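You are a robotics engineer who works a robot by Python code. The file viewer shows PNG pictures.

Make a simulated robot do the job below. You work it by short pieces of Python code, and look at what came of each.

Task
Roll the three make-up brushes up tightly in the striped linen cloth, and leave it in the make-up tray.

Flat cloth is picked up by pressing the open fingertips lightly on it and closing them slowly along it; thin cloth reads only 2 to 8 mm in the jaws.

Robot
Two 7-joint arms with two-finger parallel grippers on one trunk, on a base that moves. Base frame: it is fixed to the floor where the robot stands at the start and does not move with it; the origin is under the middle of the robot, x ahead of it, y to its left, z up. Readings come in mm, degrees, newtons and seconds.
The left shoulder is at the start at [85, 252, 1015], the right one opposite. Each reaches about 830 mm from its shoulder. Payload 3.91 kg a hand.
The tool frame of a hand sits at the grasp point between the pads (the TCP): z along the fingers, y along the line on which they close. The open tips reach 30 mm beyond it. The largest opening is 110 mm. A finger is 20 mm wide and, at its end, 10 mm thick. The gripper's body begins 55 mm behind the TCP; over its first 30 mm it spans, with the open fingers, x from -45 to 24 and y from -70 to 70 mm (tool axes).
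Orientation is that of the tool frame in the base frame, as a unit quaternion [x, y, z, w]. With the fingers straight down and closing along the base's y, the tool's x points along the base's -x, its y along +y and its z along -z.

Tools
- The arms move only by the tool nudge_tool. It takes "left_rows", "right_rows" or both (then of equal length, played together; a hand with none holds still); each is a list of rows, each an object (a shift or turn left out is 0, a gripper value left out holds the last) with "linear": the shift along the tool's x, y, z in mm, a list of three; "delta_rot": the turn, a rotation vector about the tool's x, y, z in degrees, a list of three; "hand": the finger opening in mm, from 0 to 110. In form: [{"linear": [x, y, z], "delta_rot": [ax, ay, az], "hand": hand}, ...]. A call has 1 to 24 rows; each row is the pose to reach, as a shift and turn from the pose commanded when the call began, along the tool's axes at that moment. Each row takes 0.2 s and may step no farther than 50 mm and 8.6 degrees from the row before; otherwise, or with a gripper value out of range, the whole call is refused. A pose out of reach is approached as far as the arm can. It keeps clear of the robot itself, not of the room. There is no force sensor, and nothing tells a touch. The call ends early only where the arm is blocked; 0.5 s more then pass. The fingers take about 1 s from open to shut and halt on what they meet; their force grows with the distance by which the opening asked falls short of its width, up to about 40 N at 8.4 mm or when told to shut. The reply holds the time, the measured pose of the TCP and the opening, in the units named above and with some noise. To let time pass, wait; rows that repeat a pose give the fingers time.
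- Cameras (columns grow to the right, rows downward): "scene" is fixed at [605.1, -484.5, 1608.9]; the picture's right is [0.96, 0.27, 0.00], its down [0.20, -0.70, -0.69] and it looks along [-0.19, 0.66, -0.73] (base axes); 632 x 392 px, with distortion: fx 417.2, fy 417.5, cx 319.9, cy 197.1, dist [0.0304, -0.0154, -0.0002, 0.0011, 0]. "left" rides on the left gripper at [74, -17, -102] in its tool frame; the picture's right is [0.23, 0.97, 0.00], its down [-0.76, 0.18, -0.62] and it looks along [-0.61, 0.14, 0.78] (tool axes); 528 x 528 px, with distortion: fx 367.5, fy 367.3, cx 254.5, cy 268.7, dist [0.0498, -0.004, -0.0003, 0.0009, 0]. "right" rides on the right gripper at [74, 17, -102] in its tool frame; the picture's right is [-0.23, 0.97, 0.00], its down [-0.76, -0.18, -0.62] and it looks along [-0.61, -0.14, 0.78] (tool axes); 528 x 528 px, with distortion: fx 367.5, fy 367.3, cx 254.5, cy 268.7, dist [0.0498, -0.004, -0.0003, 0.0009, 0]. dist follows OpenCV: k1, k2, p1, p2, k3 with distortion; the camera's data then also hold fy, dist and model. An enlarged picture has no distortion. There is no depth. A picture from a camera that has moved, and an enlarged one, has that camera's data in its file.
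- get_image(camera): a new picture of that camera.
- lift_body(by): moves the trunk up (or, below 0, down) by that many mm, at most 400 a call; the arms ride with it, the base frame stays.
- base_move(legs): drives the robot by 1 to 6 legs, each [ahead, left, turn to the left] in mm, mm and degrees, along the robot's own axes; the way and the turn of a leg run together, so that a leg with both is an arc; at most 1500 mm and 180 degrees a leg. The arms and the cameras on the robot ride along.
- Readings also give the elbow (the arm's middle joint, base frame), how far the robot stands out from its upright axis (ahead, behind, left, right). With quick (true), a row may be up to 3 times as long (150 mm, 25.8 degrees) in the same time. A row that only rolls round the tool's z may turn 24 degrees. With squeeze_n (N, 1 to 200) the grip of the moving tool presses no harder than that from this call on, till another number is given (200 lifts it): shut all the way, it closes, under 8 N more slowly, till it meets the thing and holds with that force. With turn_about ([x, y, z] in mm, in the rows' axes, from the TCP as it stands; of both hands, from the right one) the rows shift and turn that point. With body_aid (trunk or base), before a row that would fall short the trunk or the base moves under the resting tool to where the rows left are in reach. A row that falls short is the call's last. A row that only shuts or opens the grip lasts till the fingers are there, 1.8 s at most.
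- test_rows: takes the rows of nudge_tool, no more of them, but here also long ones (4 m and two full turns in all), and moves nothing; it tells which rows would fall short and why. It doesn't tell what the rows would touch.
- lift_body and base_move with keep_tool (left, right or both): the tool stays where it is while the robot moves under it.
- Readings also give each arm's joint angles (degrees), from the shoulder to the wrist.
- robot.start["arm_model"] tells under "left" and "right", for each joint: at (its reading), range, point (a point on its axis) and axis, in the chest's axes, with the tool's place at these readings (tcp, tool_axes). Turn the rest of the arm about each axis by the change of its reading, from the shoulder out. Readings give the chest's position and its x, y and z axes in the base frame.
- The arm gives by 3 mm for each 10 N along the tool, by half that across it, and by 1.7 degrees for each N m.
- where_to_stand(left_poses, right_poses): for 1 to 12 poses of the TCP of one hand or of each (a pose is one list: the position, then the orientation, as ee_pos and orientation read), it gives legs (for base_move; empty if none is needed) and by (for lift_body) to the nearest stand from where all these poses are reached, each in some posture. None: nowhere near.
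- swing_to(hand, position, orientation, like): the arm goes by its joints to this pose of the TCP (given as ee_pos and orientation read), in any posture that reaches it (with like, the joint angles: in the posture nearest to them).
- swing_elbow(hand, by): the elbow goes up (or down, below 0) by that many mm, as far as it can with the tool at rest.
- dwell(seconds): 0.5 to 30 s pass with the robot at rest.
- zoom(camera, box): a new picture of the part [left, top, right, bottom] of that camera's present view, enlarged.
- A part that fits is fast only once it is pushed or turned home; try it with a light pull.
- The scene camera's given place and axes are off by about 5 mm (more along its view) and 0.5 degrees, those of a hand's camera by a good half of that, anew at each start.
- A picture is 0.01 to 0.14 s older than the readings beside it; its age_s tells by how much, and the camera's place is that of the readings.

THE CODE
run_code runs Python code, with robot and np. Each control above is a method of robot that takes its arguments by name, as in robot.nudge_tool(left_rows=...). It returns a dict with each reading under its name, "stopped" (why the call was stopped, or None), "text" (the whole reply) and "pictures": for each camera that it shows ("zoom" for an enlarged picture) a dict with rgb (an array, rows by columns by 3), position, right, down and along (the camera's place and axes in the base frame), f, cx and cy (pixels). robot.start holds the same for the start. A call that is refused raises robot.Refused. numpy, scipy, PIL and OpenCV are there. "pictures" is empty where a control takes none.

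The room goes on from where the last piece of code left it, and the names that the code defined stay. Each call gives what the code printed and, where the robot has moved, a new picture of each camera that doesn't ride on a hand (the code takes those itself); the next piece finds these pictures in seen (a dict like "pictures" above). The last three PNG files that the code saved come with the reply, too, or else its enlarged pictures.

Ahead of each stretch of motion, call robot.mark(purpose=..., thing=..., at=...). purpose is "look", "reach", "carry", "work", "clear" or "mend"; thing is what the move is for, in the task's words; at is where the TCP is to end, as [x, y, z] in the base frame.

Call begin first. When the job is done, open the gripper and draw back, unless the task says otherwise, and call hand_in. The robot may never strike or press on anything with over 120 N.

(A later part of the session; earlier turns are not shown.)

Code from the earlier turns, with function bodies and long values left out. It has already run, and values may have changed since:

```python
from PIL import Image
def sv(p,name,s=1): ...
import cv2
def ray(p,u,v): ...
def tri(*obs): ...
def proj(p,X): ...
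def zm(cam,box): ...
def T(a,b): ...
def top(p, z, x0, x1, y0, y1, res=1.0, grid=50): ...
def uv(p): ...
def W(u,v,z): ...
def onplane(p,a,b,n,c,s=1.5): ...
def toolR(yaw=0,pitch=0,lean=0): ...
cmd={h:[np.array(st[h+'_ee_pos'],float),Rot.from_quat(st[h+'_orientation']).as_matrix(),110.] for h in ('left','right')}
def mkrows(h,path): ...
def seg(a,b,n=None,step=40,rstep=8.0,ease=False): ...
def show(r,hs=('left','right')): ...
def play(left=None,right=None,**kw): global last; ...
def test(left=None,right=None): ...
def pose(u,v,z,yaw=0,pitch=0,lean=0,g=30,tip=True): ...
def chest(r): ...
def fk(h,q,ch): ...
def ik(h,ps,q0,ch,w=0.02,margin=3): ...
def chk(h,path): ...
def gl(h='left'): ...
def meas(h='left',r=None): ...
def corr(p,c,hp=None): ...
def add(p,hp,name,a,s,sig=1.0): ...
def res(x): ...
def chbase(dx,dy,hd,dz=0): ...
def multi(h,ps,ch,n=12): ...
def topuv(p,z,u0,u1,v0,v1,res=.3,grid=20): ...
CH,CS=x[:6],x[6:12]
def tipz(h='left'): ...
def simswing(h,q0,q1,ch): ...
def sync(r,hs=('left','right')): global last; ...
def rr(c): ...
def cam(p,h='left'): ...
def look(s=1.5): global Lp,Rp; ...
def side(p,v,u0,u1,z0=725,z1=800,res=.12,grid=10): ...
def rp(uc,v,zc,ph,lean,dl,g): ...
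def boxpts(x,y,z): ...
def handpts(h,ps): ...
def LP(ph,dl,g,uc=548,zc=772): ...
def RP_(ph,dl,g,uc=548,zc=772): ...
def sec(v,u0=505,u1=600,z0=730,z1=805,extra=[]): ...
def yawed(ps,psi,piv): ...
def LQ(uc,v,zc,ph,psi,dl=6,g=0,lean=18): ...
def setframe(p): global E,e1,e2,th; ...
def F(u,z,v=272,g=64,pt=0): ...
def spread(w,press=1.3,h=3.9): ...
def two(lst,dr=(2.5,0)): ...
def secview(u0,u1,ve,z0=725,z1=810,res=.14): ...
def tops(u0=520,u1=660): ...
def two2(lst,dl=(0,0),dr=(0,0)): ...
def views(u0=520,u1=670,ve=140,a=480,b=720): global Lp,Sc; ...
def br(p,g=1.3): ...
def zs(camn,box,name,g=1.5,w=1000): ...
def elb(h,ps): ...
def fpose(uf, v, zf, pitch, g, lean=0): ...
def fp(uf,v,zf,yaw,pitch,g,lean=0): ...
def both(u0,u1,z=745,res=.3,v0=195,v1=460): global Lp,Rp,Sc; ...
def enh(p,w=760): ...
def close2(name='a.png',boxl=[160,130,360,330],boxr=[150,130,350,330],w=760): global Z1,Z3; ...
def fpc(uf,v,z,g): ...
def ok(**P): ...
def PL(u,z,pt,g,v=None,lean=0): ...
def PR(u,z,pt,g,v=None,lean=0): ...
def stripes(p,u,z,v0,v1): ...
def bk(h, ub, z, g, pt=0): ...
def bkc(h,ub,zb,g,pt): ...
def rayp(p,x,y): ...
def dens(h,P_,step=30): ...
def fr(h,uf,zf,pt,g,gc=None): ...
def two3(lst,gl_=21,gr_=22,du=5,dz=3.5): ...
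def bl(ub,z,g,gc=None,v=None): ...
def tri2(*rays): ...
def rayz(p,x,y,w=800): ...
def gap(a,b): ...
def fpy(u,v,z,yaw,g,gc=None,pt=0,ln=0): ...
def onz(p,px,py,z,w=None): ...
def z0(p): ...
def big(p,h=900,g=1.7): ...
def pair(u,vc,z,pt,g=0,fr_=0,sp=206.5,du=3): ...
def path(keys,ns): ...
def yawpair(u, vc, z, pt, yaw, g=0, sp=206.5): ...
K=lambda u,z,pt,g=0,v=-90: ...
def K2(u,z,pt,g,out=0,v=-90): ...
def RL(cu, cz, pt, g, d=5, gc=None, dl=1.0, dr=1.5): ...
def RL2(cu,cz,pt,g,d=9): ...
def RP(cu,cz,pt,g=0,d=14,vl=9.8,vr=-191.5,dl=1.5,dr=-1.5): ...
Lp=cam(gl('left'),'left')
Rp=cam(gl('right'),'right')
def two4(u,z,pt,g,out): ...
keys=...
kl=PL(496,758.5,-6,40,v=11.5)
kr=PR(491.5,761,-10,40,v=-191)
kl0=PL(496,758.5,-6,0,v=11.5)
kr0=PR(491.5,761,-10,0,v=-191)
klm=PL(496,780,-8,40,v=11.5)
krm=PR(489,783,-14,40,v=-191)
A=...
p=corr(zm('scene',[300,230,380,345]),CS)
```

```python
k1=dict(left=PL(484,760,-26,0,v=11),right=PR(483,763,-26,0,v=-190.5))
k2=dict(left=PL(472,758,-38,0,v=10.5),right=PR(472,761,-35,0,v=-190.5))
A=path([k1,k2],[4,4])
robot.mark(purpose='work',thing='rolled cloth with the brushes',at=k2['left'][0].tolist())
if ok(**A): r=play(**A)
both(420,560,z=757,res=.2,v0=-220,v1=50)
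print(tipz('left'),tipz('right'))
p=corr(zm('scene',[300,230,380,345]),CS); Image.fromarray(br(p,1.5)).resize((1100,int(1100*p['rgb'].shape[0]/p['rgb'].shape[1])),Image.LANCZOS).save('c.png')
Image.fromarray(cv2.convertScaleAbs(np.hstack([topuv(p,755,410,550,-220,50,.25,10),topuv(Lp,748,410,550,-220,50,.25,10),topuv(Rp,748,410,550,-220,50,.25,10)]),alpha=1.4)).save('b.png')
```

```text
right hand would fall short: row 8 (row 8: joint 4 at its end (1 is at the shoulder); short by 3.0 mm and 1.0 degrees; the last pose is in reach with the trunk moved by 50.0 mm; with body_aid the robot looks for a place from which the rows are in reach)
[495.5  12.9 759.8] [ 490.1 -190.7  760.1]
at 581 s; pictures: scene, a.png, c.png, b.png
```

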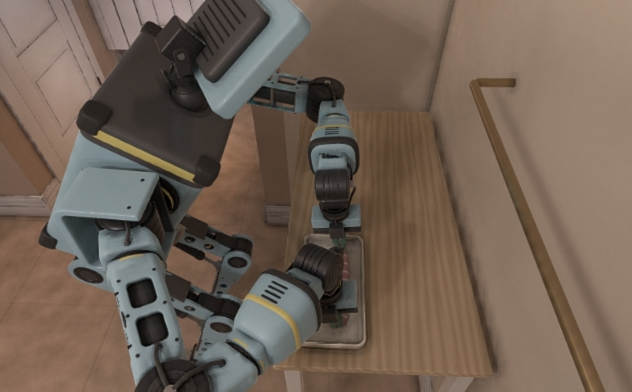

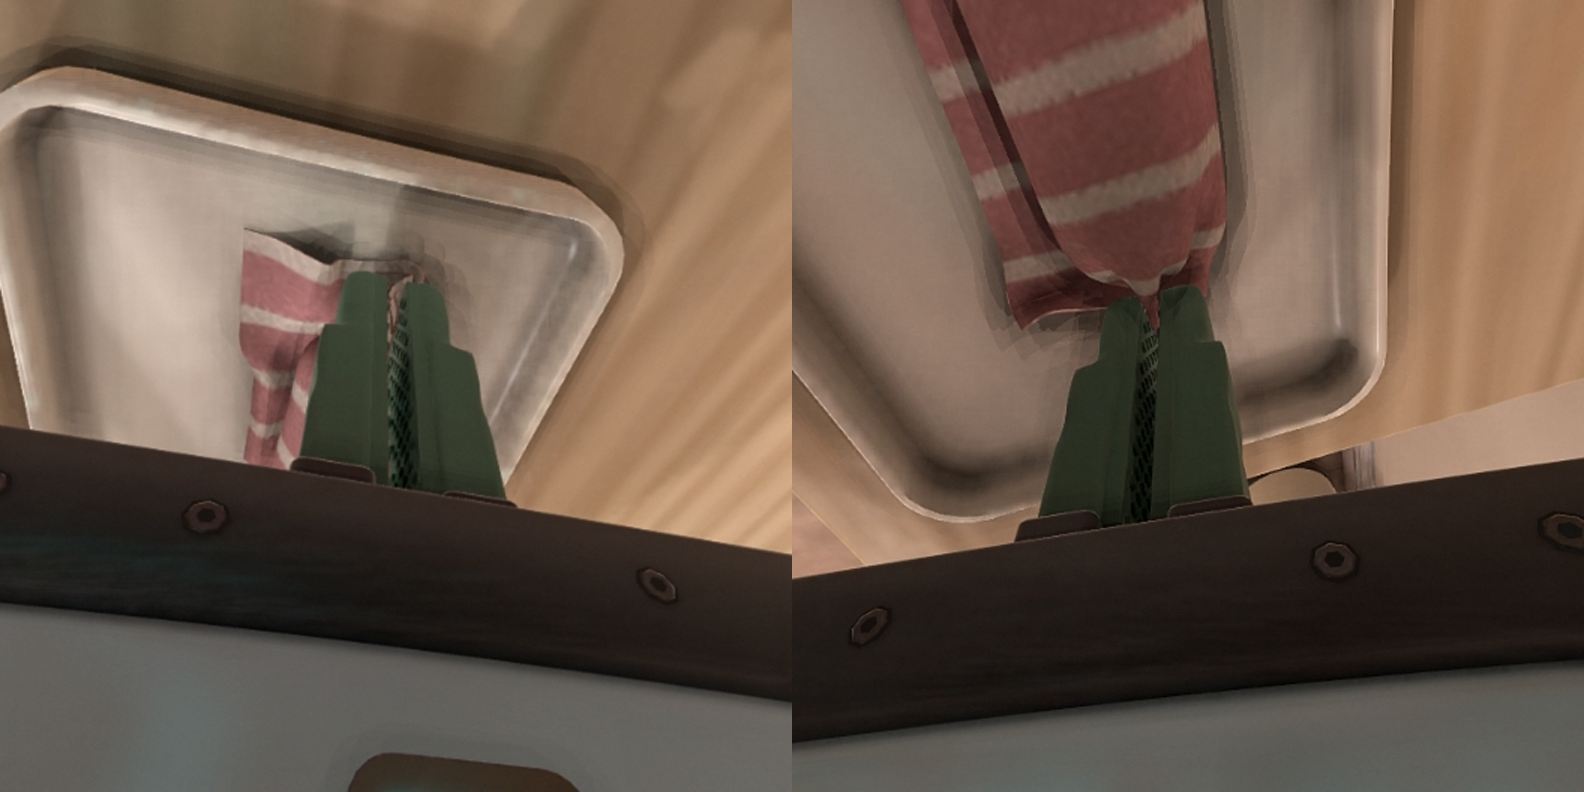

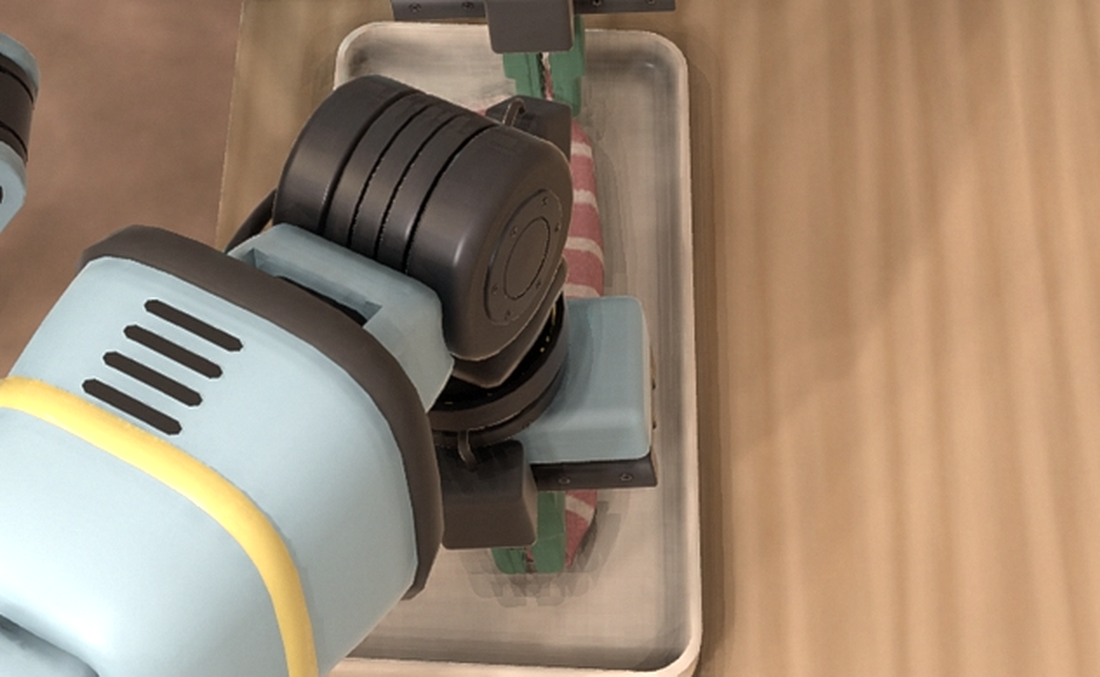

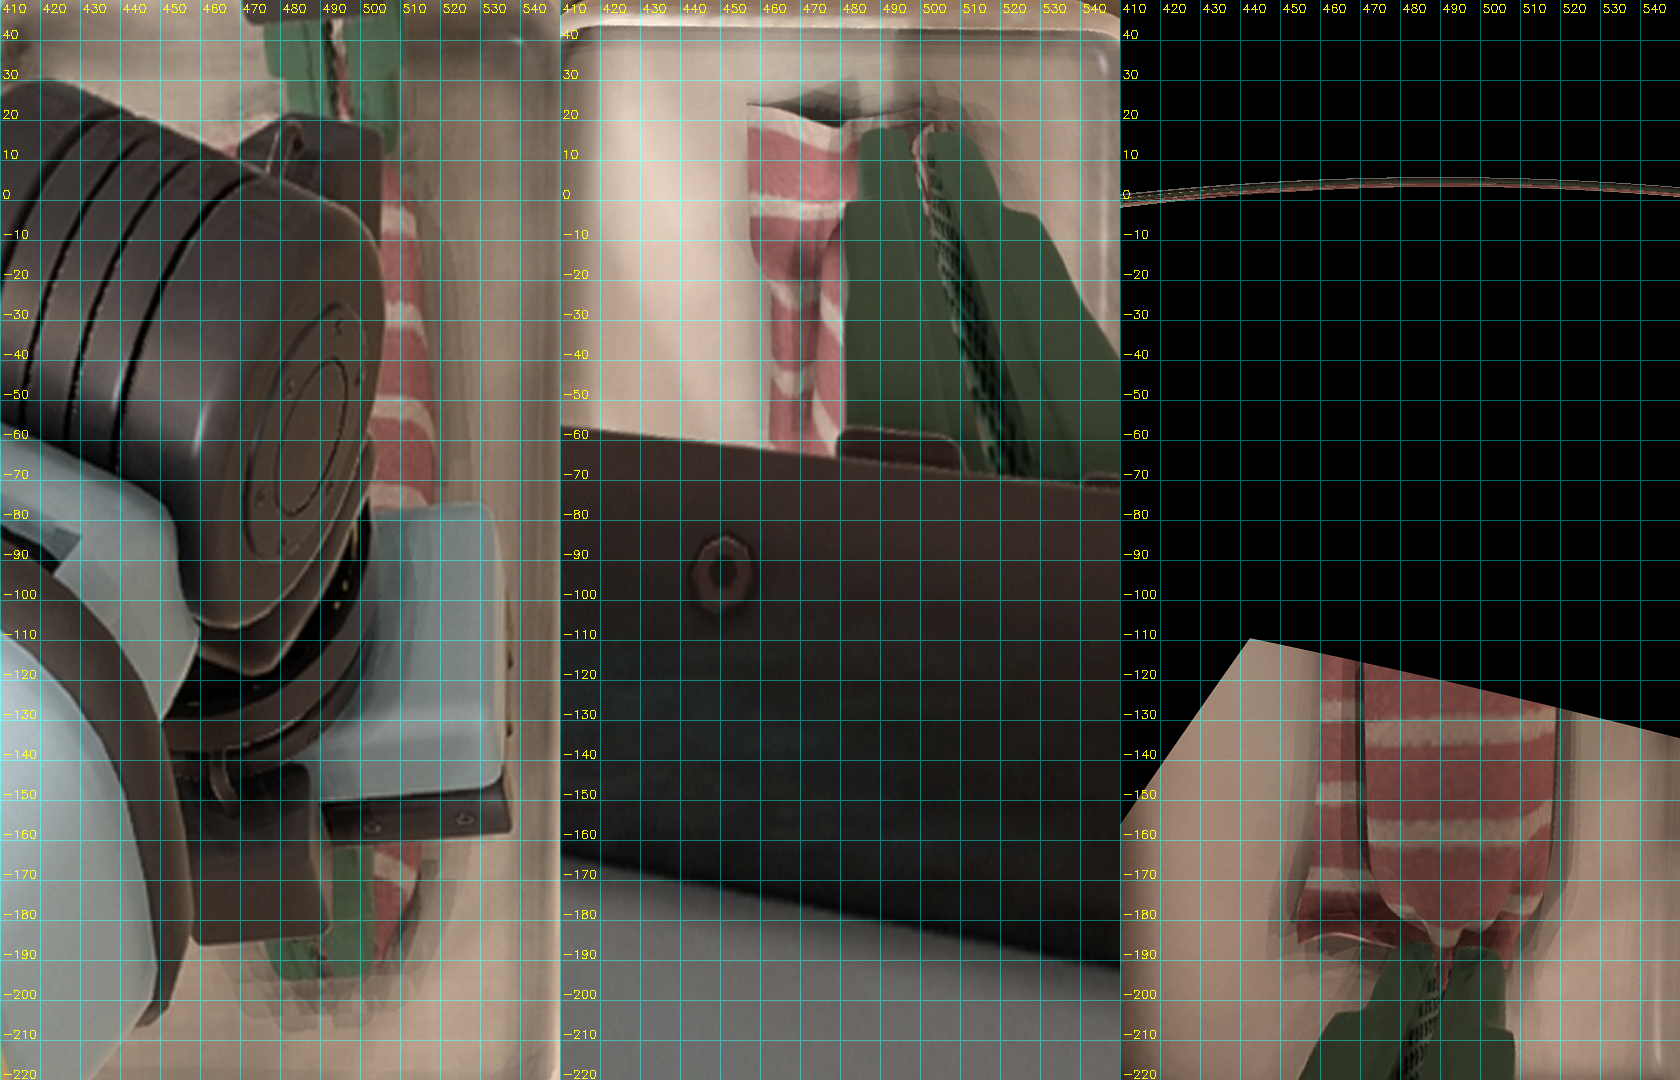

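```python
k1=dict(left=PL(484,760,-24,0,v=11),right=PR(482,763,-22,0,v=-190.5))
k2=dict(left=PL(472,758,-35,0,v=10.5),right=PR(471,761,-31,0,v=-190.5))
A=path([k1,k2],[4,4])
if ok(**A): r=play(**A)
both(420,560,z=757,res=.2,v0=-220,v1=50)
print(tipz('left'),tipz('right'))
p=corr(zm('scene',[300,230,380,345]),CS); Image.fromarray(br(p,1.5)).resize((1100,int(1100*p['rgb'].shape[0]/p['rgb'].shape[1])),Image.LANCZOS).save('c.png')
Image.fromarray(cv2.convertScaleAbs(np.hstack([topuv(p,755,410,550,-220,50,.25,10),topuv(Lp,748,410,550,-220,50,.25,10),topuv(Rp,748,410,550,-220,50,.25,10)]),alpha=1.4)).save('b.png')
```

```text
left uvz [453.8  10.9 785. ] err [-1.   0.4  2.4] rerr [-0. -0. -0.] w 3.5 elbow [364.7, 392.7, 1001.0] q [123.0, -4.6, -101.9, 108.6, 52.8, -94.8, 26.1]
right uvz [ 455.3 -190.5  785.5] err [-0.3 -0.  -1.2] rerr [ 0.2 -0.1 -0.1] w 2.5 elbow [316.4, -400.0, 991.3] q [114.5, 75.7, -95.2, 143.2, -133.8, 72.6, -15.4]
t 583.3 stopped None chest [69.9, 124.7, 1026.9]
[471.   10.9 760.4] [ 470.8 -190.5  759.8]
at 584 s; pictures: scene, a.png, c.png, b.png
```

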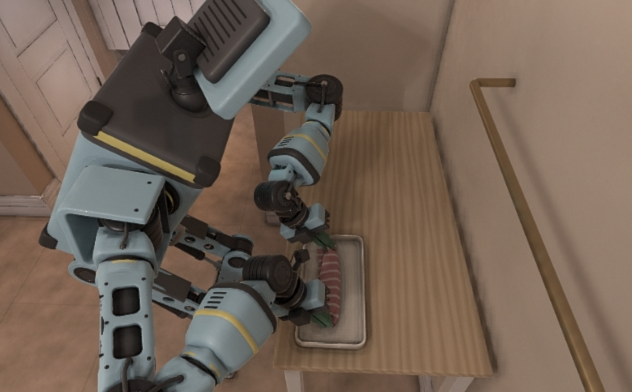

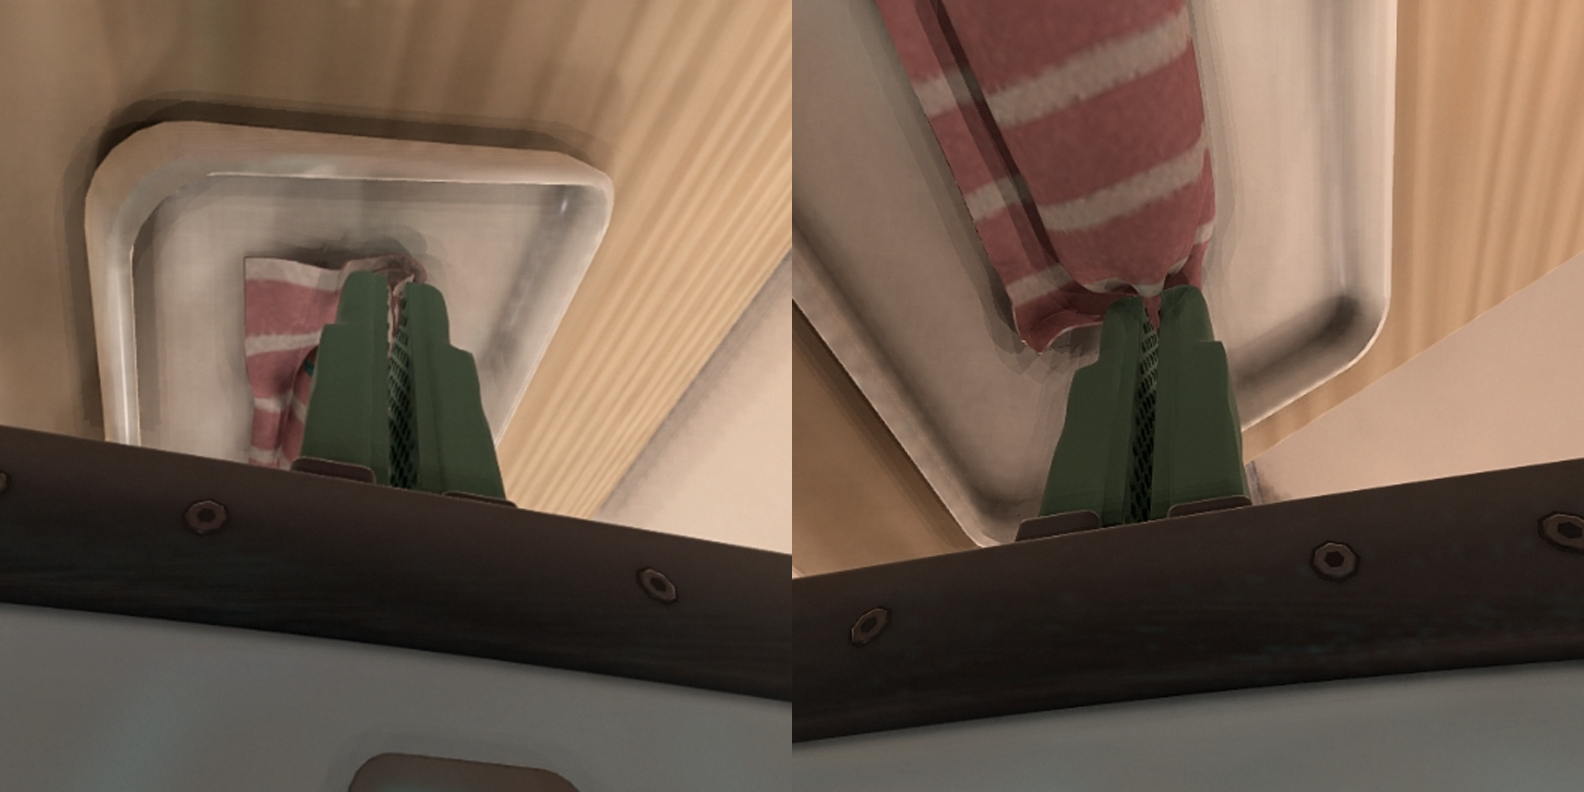

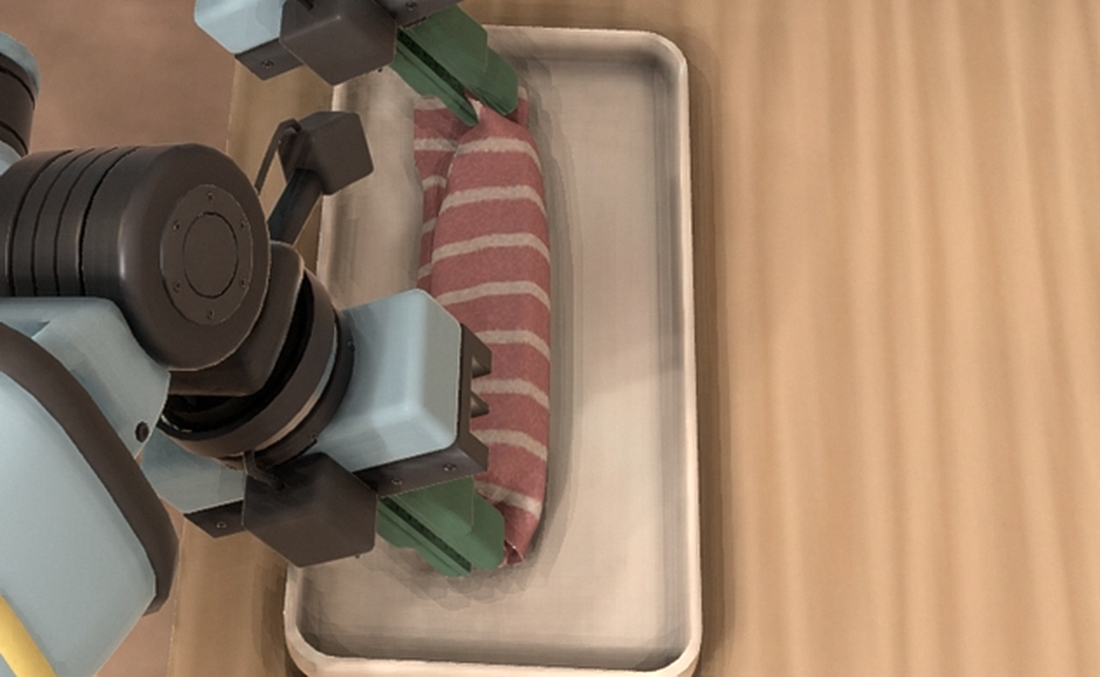

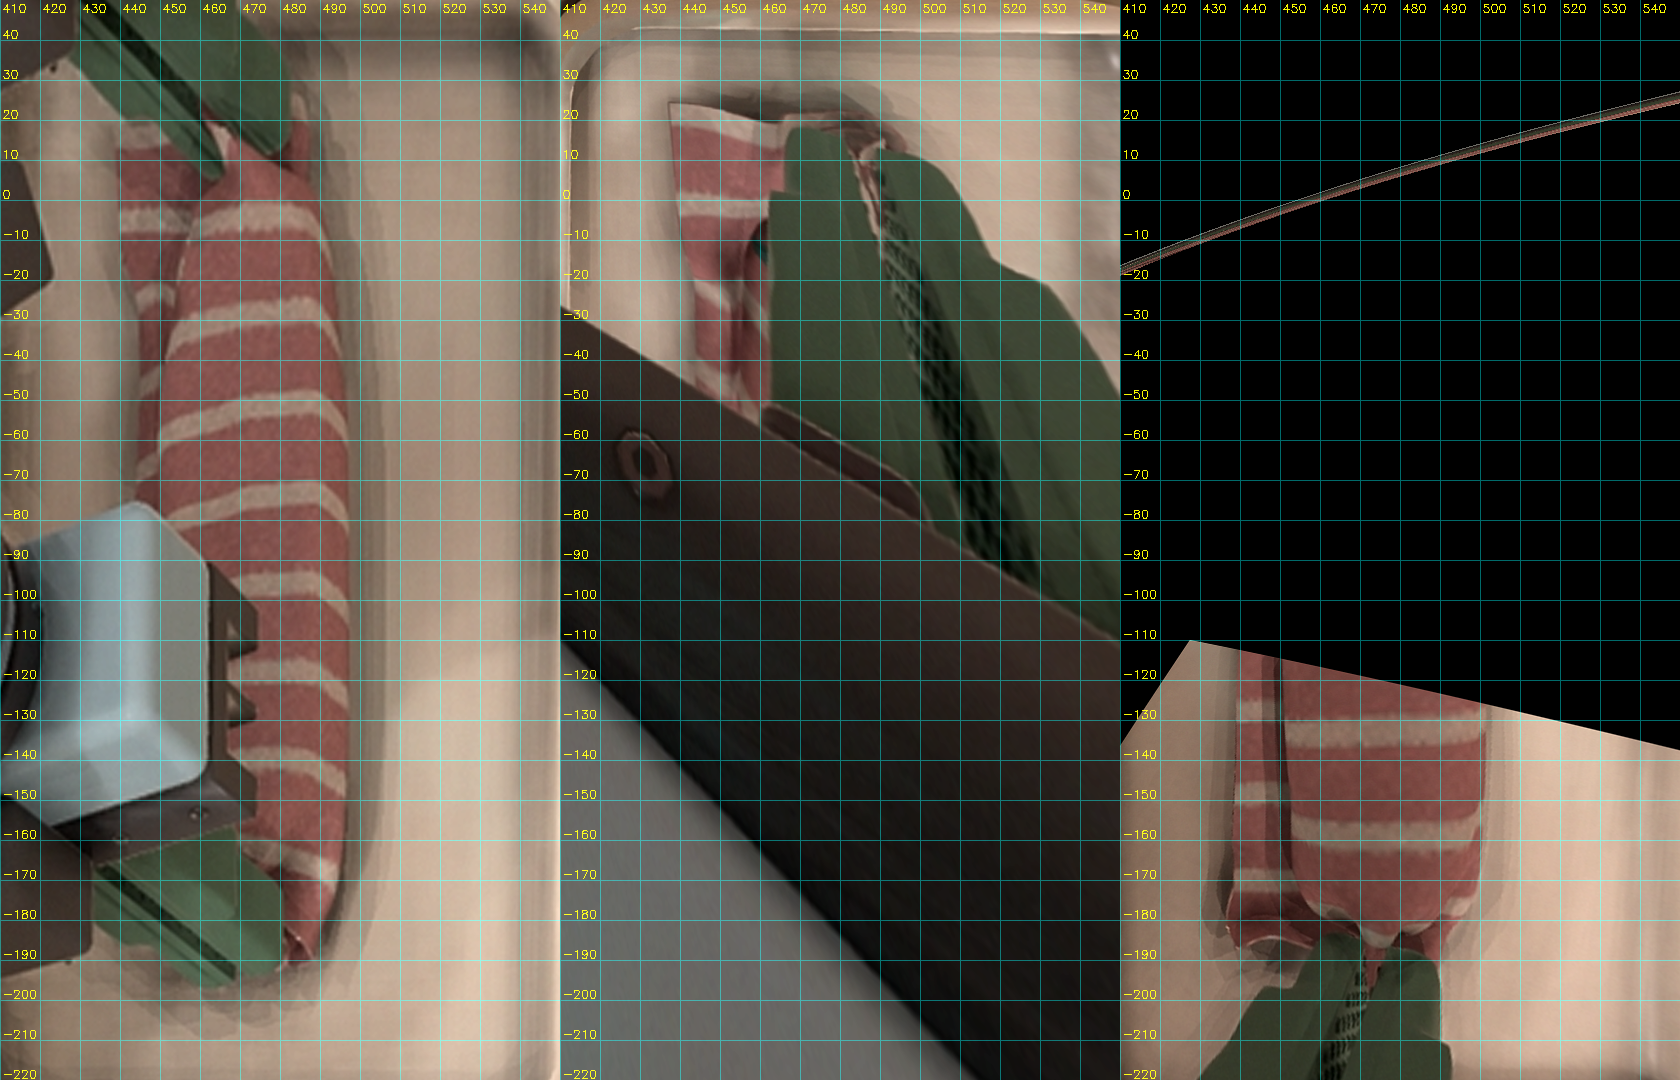

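```python
k3=dict(left=PL(441,757,-35,0,v=10.5),right=PR(440,760.5,-21,0,v=-190.5))
A=path([k3],[6])
robot.mark(purpose='work',thing='rolled cloth with the brushes',at=k3['left'][0].tolist())
if ok(**A): r=play(**A)
both(420,560,z=757,res=.2,v0=-220,v1=50)
print(tipz('left'),tipz('right'))
p=corr(zm('scene',[290,230,370,345]),CS); Image.fromarray(br(p,1.5)).resize((1100,int(1100*p['rgb'].shape[0]/p['rgb'].shape[1])),Image.LANCZOS).save('c.png')
Image.fromarray(cv2.convertScaleAbs(np.hstack([topuv(p,755,380,520,-220,50,.25,10),topuv(Lp,755,380,520,-220,50,.25,10),topuv(Rp,755,380,520,-220,50,.25,10)]),alpha=1.4)).save('b.png')
```

```text
left uvz [424.8  12.4 782.2] err [1.1 1.9 0.6] rerr [-0.   0.1 -0. ] w 3.5 elbow [365.4, 382.0, 996.0] q [122.3, -6.5, -102.5, 112.2, 53.1, -97.7, 30.9]
right uvz [ 428.8 -190.5  787.3] err [-0.5  0.  -1.2] rerr [ 0.1 -0.3 -0.1] w 2.5 elbow [315.6, -400.9, 996.6] q [116.1, 75.6, -93.7, 143.3, -121.0, 77.0, -19.0]
t 585.1 stopped None chest [69.7, 125.9, 1029.1]
[442.   12.4 757.6] [ 439.7 -190.4  759.3]
at 585 s; pictures: scene, a.png, c.png, b.png
```

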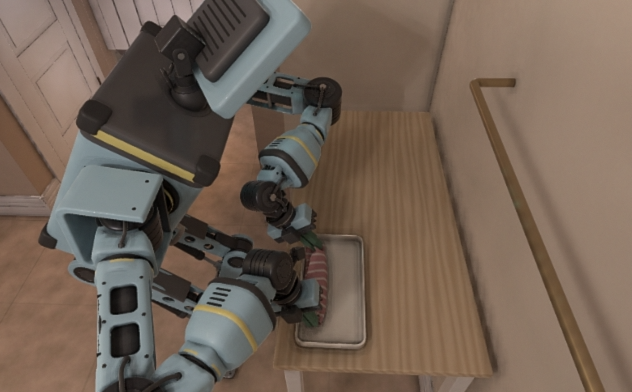

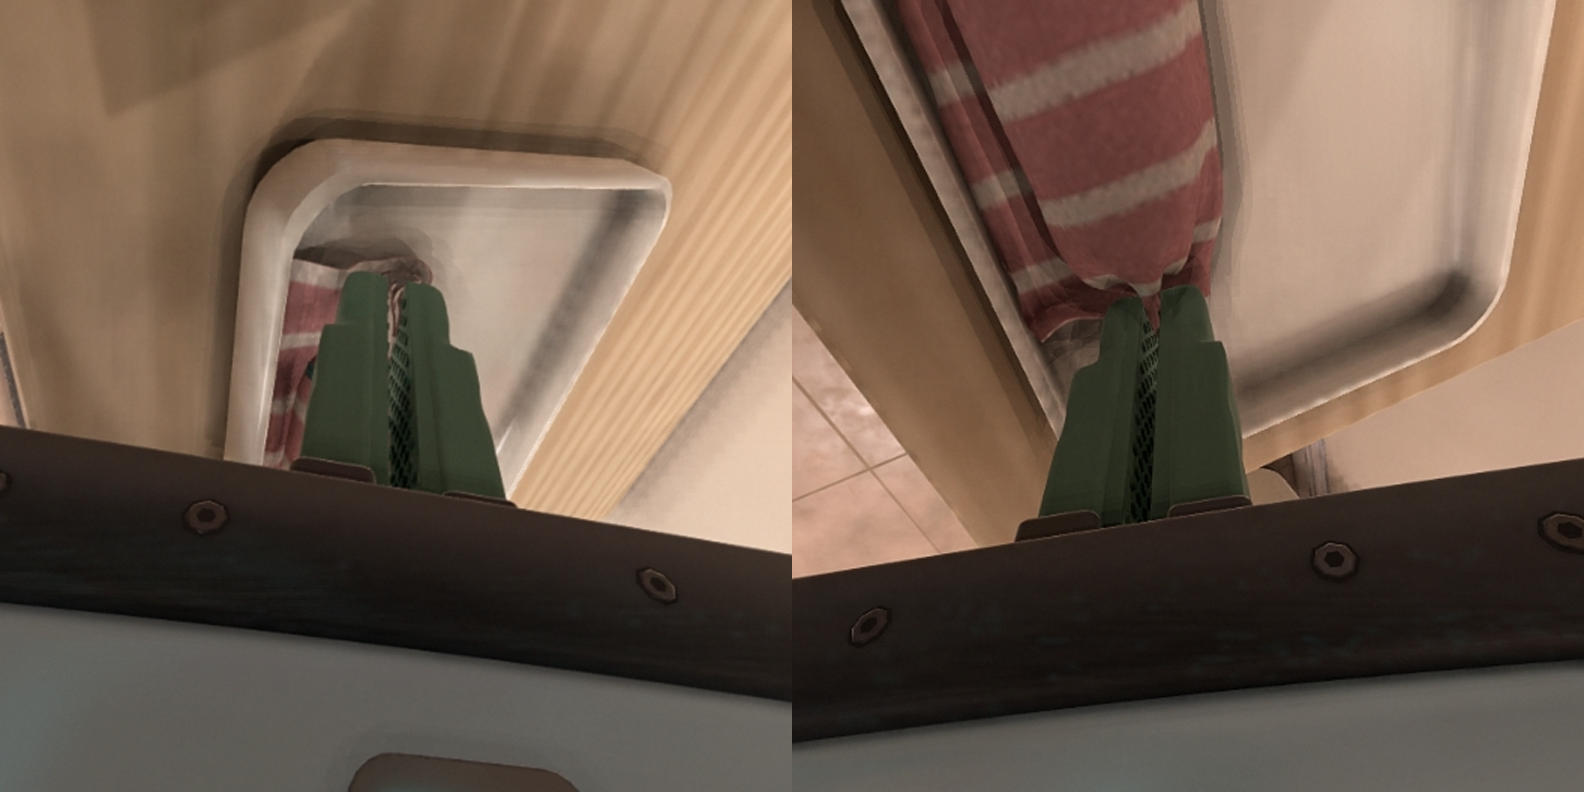

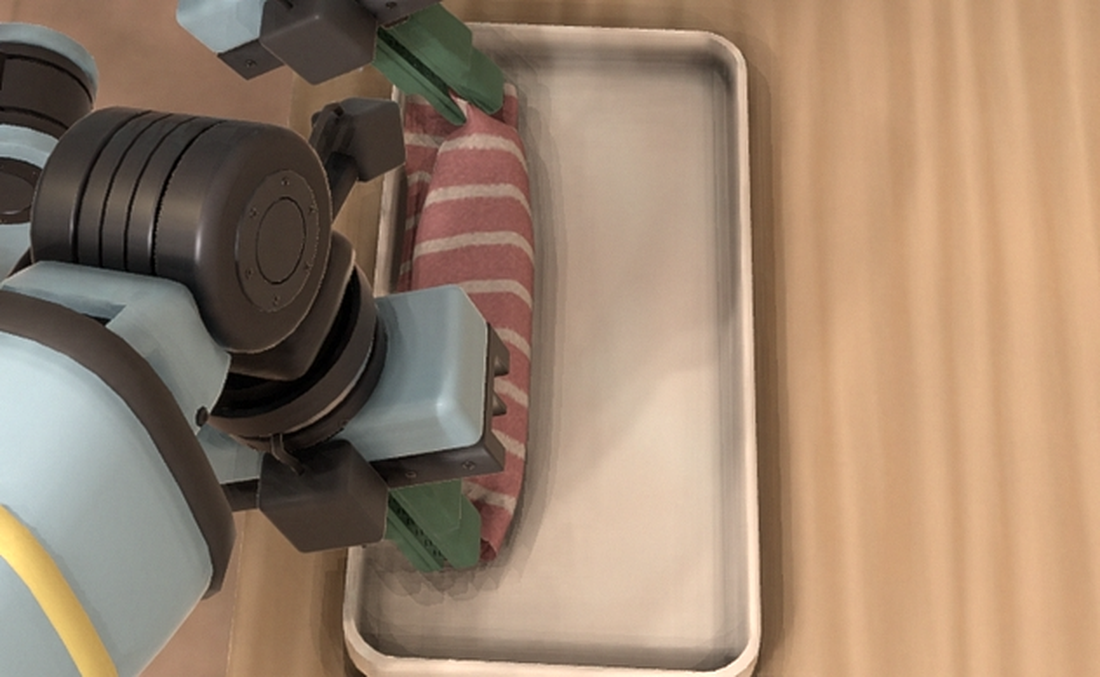

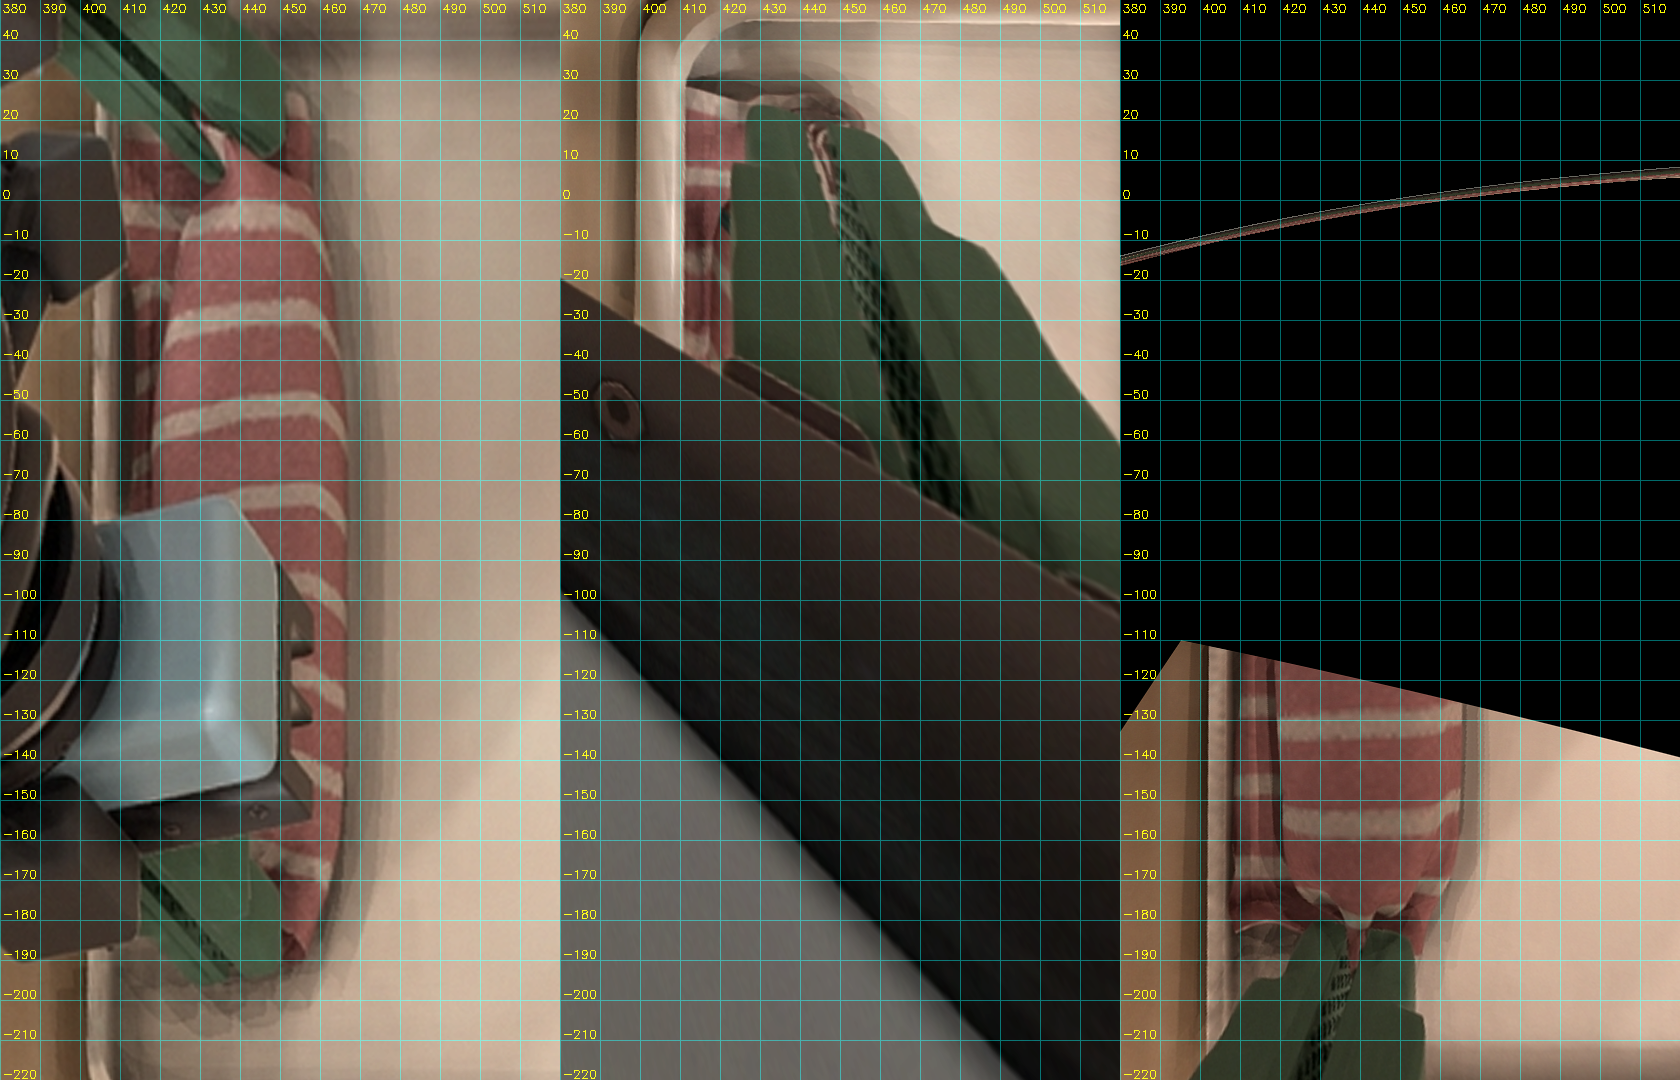

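```python
k4=dict(left=PL(428,757,-24,0,v=10.5),right=PR(427,760,-16,0,v=-190.5))
A=path([k4],[5])
if ok(**A): r=play(**A)
both(420,560,z=757,res=.2,v0=-220,v1=50)
print(tipz('left'),tipz('right'))
p=corr(zm('scene',[290,230,370,345]),CS); Image.fromarray(br(p,1.5)).resize((1100,int(1100*p['rgb'].shape[0]/p['rgb'].shape[1])),Image.LANCZOS).save('c.png')
Image.fromarray(cv2.convertScaleAbs(np.hstack([topuv(p,755,380,520,-220,50,.25,10),topuv(Lp,755,380,520,-220,50,.25,10),topuv(Rp,755,380,520,-220,50,.25,10)]),alpha=1.4)).save('b.png')
```

```text
left uvz [416.   12.9 785.3] err [0.2 2.4 0.9] rerr [-0.2 -0.1 -0.1] w 3.4 elbow [362.2, 397.2, 987.9] q [120.5, -4.0, -97.2, 110.2, 61.8, -95.4, 25.4]
right uvz [ 418.9 -190.8  787.2] err [ 0.2 -0.3 -1.6] rerr [-0.1 -0.4 -0.1] w 2.5 elbow [320.5, -396.1, 1000.3] q [116.7, 75.0, -92.8, 142.8, -115.1, 79.5, -20.2]
t 586.6 stopped None chest [69.7, 125.9, 1029.1]
[428.3  12.8 757.9] [ 427.4 -190.9  758.4]
at 587 s; pictures: scene, a.png, c.png, b.png
```

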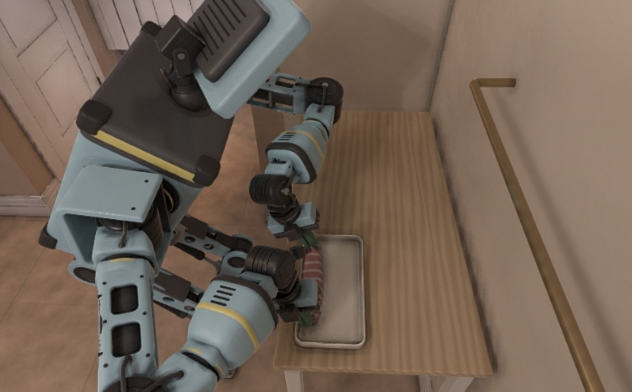

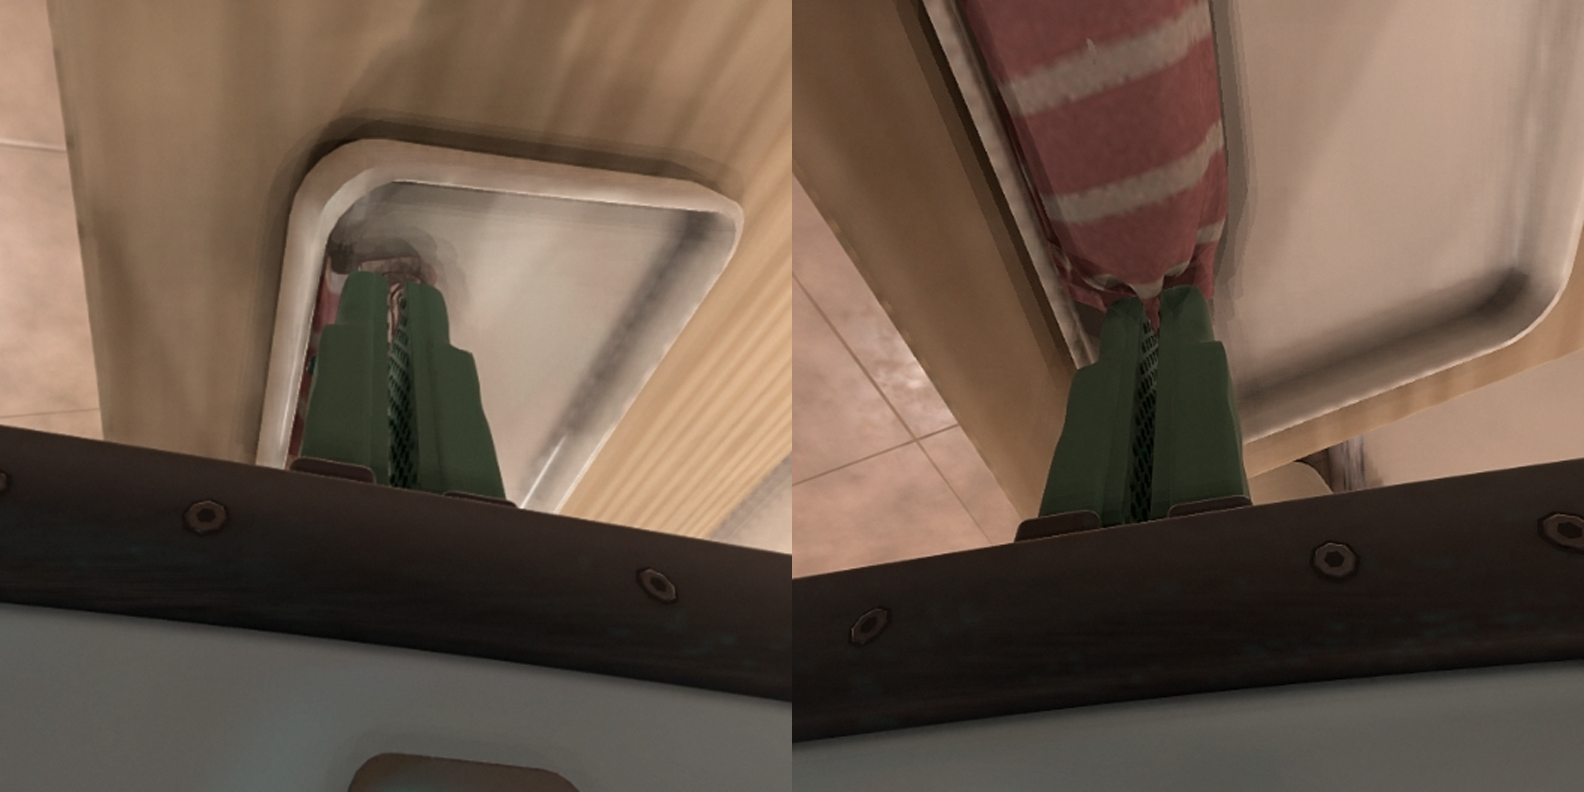

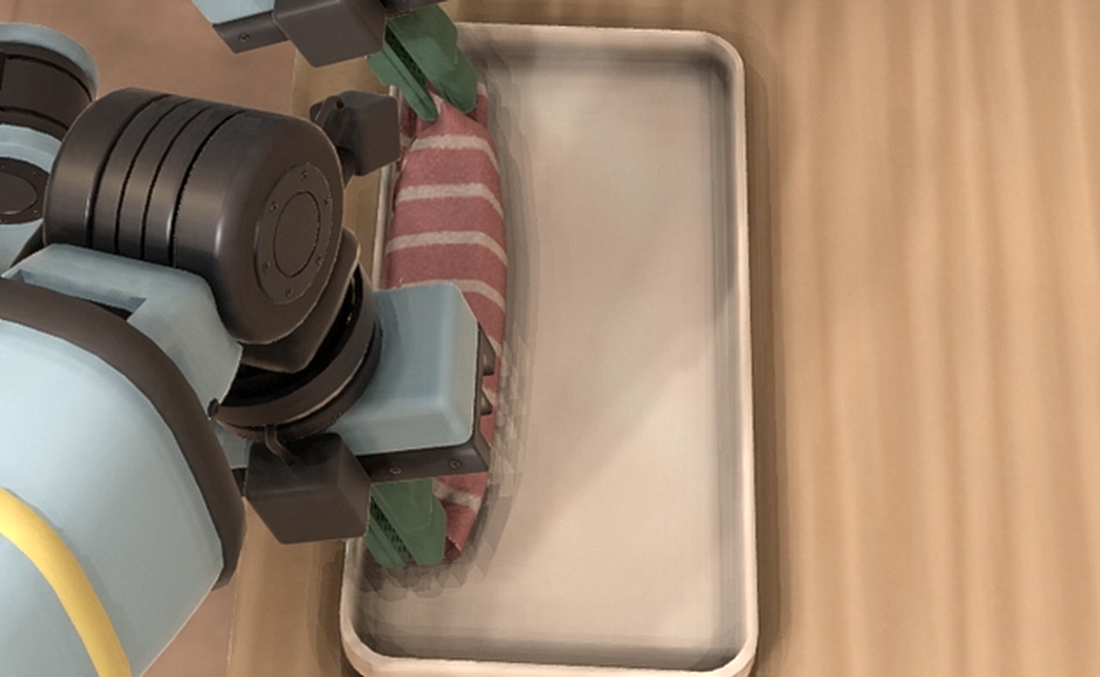

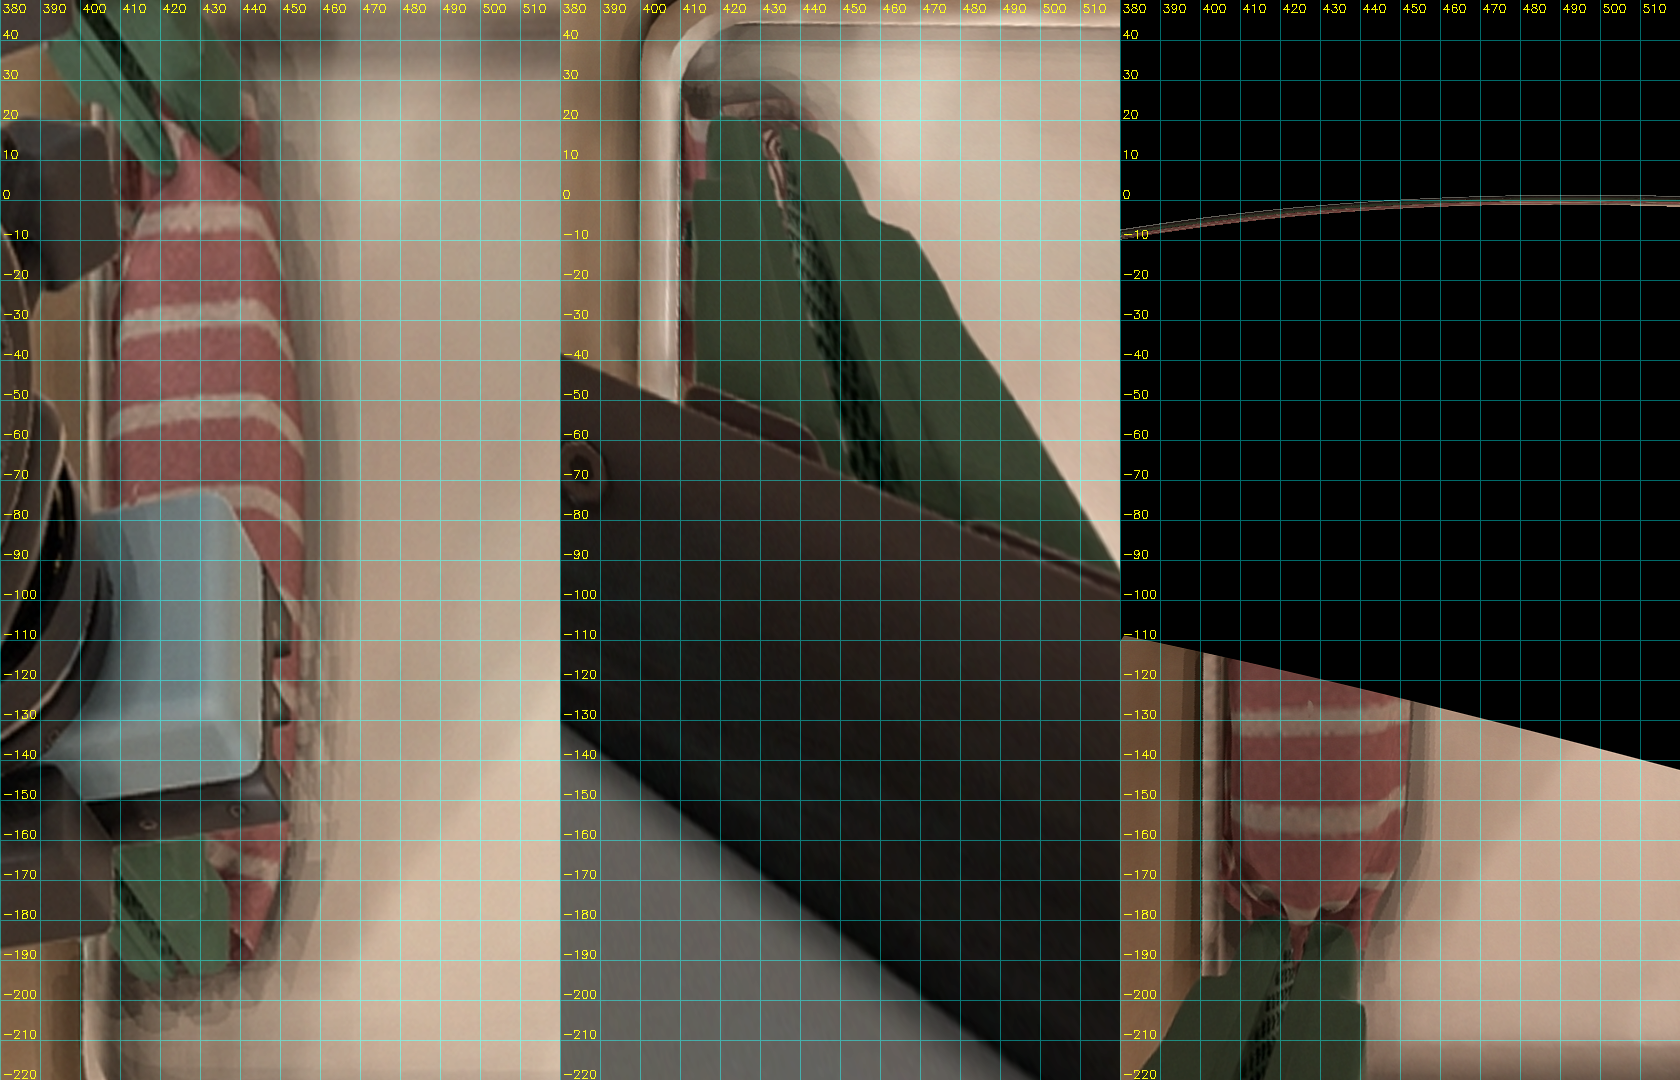

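```python
def kk(du,dz,g,out,pl=-24,pr=-16): return dict(left=PL(428+du,757+dz,pl,g,v=10.5+out),right=PR(427+du,760+dz,pr,g,v=-190.5-out))
keys=[kk(3.5,2,12,0),kk(3.5,4,12,5),kk(1,14,12,9),kk(0,35,16,12,-22,-14)]
kf=dict(left=PL(470,890,-10,50,v=170),right=PR(470,890,0,50,v=-330))
robot.mark(purpose='clear',thing='rolled cloth with the brushes',at=kf['left'][0].tolist())
A=path(keys+[kf],[1,1,1,2,7])
if ok(**A): r=play(**A)
p=corr(zm('scene',[285,230,375,350]),CS); Image.fromarray(br(p,1.5)).resize((1100,int(1100*p['rgb'].shape[0]/p['rgb'].shape[1])),Image.LANCZOS).save('c.png')
both(380,520,z=755,res=.25,v0=-220,v1=50)
Image.fromarray(cv2.convertScaleAbs(np.hstack([topuv(p,755,380,520,-220,60,.25,10),topuv(Lp,755,380,520,-220,60,.25,10)]),alpha=1.4)).save('b.png')
```

```text
left uvz [464.  172.7 921.7] err [-0.8  2.7  2.2] rerr [-0.4  0.  -0. ] w 50.8 elbow [306.0, 562.4, 1051.2] q [130.1, 26.6, -79.1, 119.2, 90.6, -99.4, 2.9]
right uvz [ 468.5 -331.4  917.3] err [-1.5 -1.4 -2.7] rerr [0.3 0.1 0. ] w 49.8 elbow [302.0, -408.4, 1034.7] q [131.9, 78.5, -82.5, 110.6, -83.1, 103.0, -57.5]
t 590.0 stopped None chest [67.9, 124.8, 1031.0]
at 590 s; pictures: scene, c.png, a.png, b.png
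```

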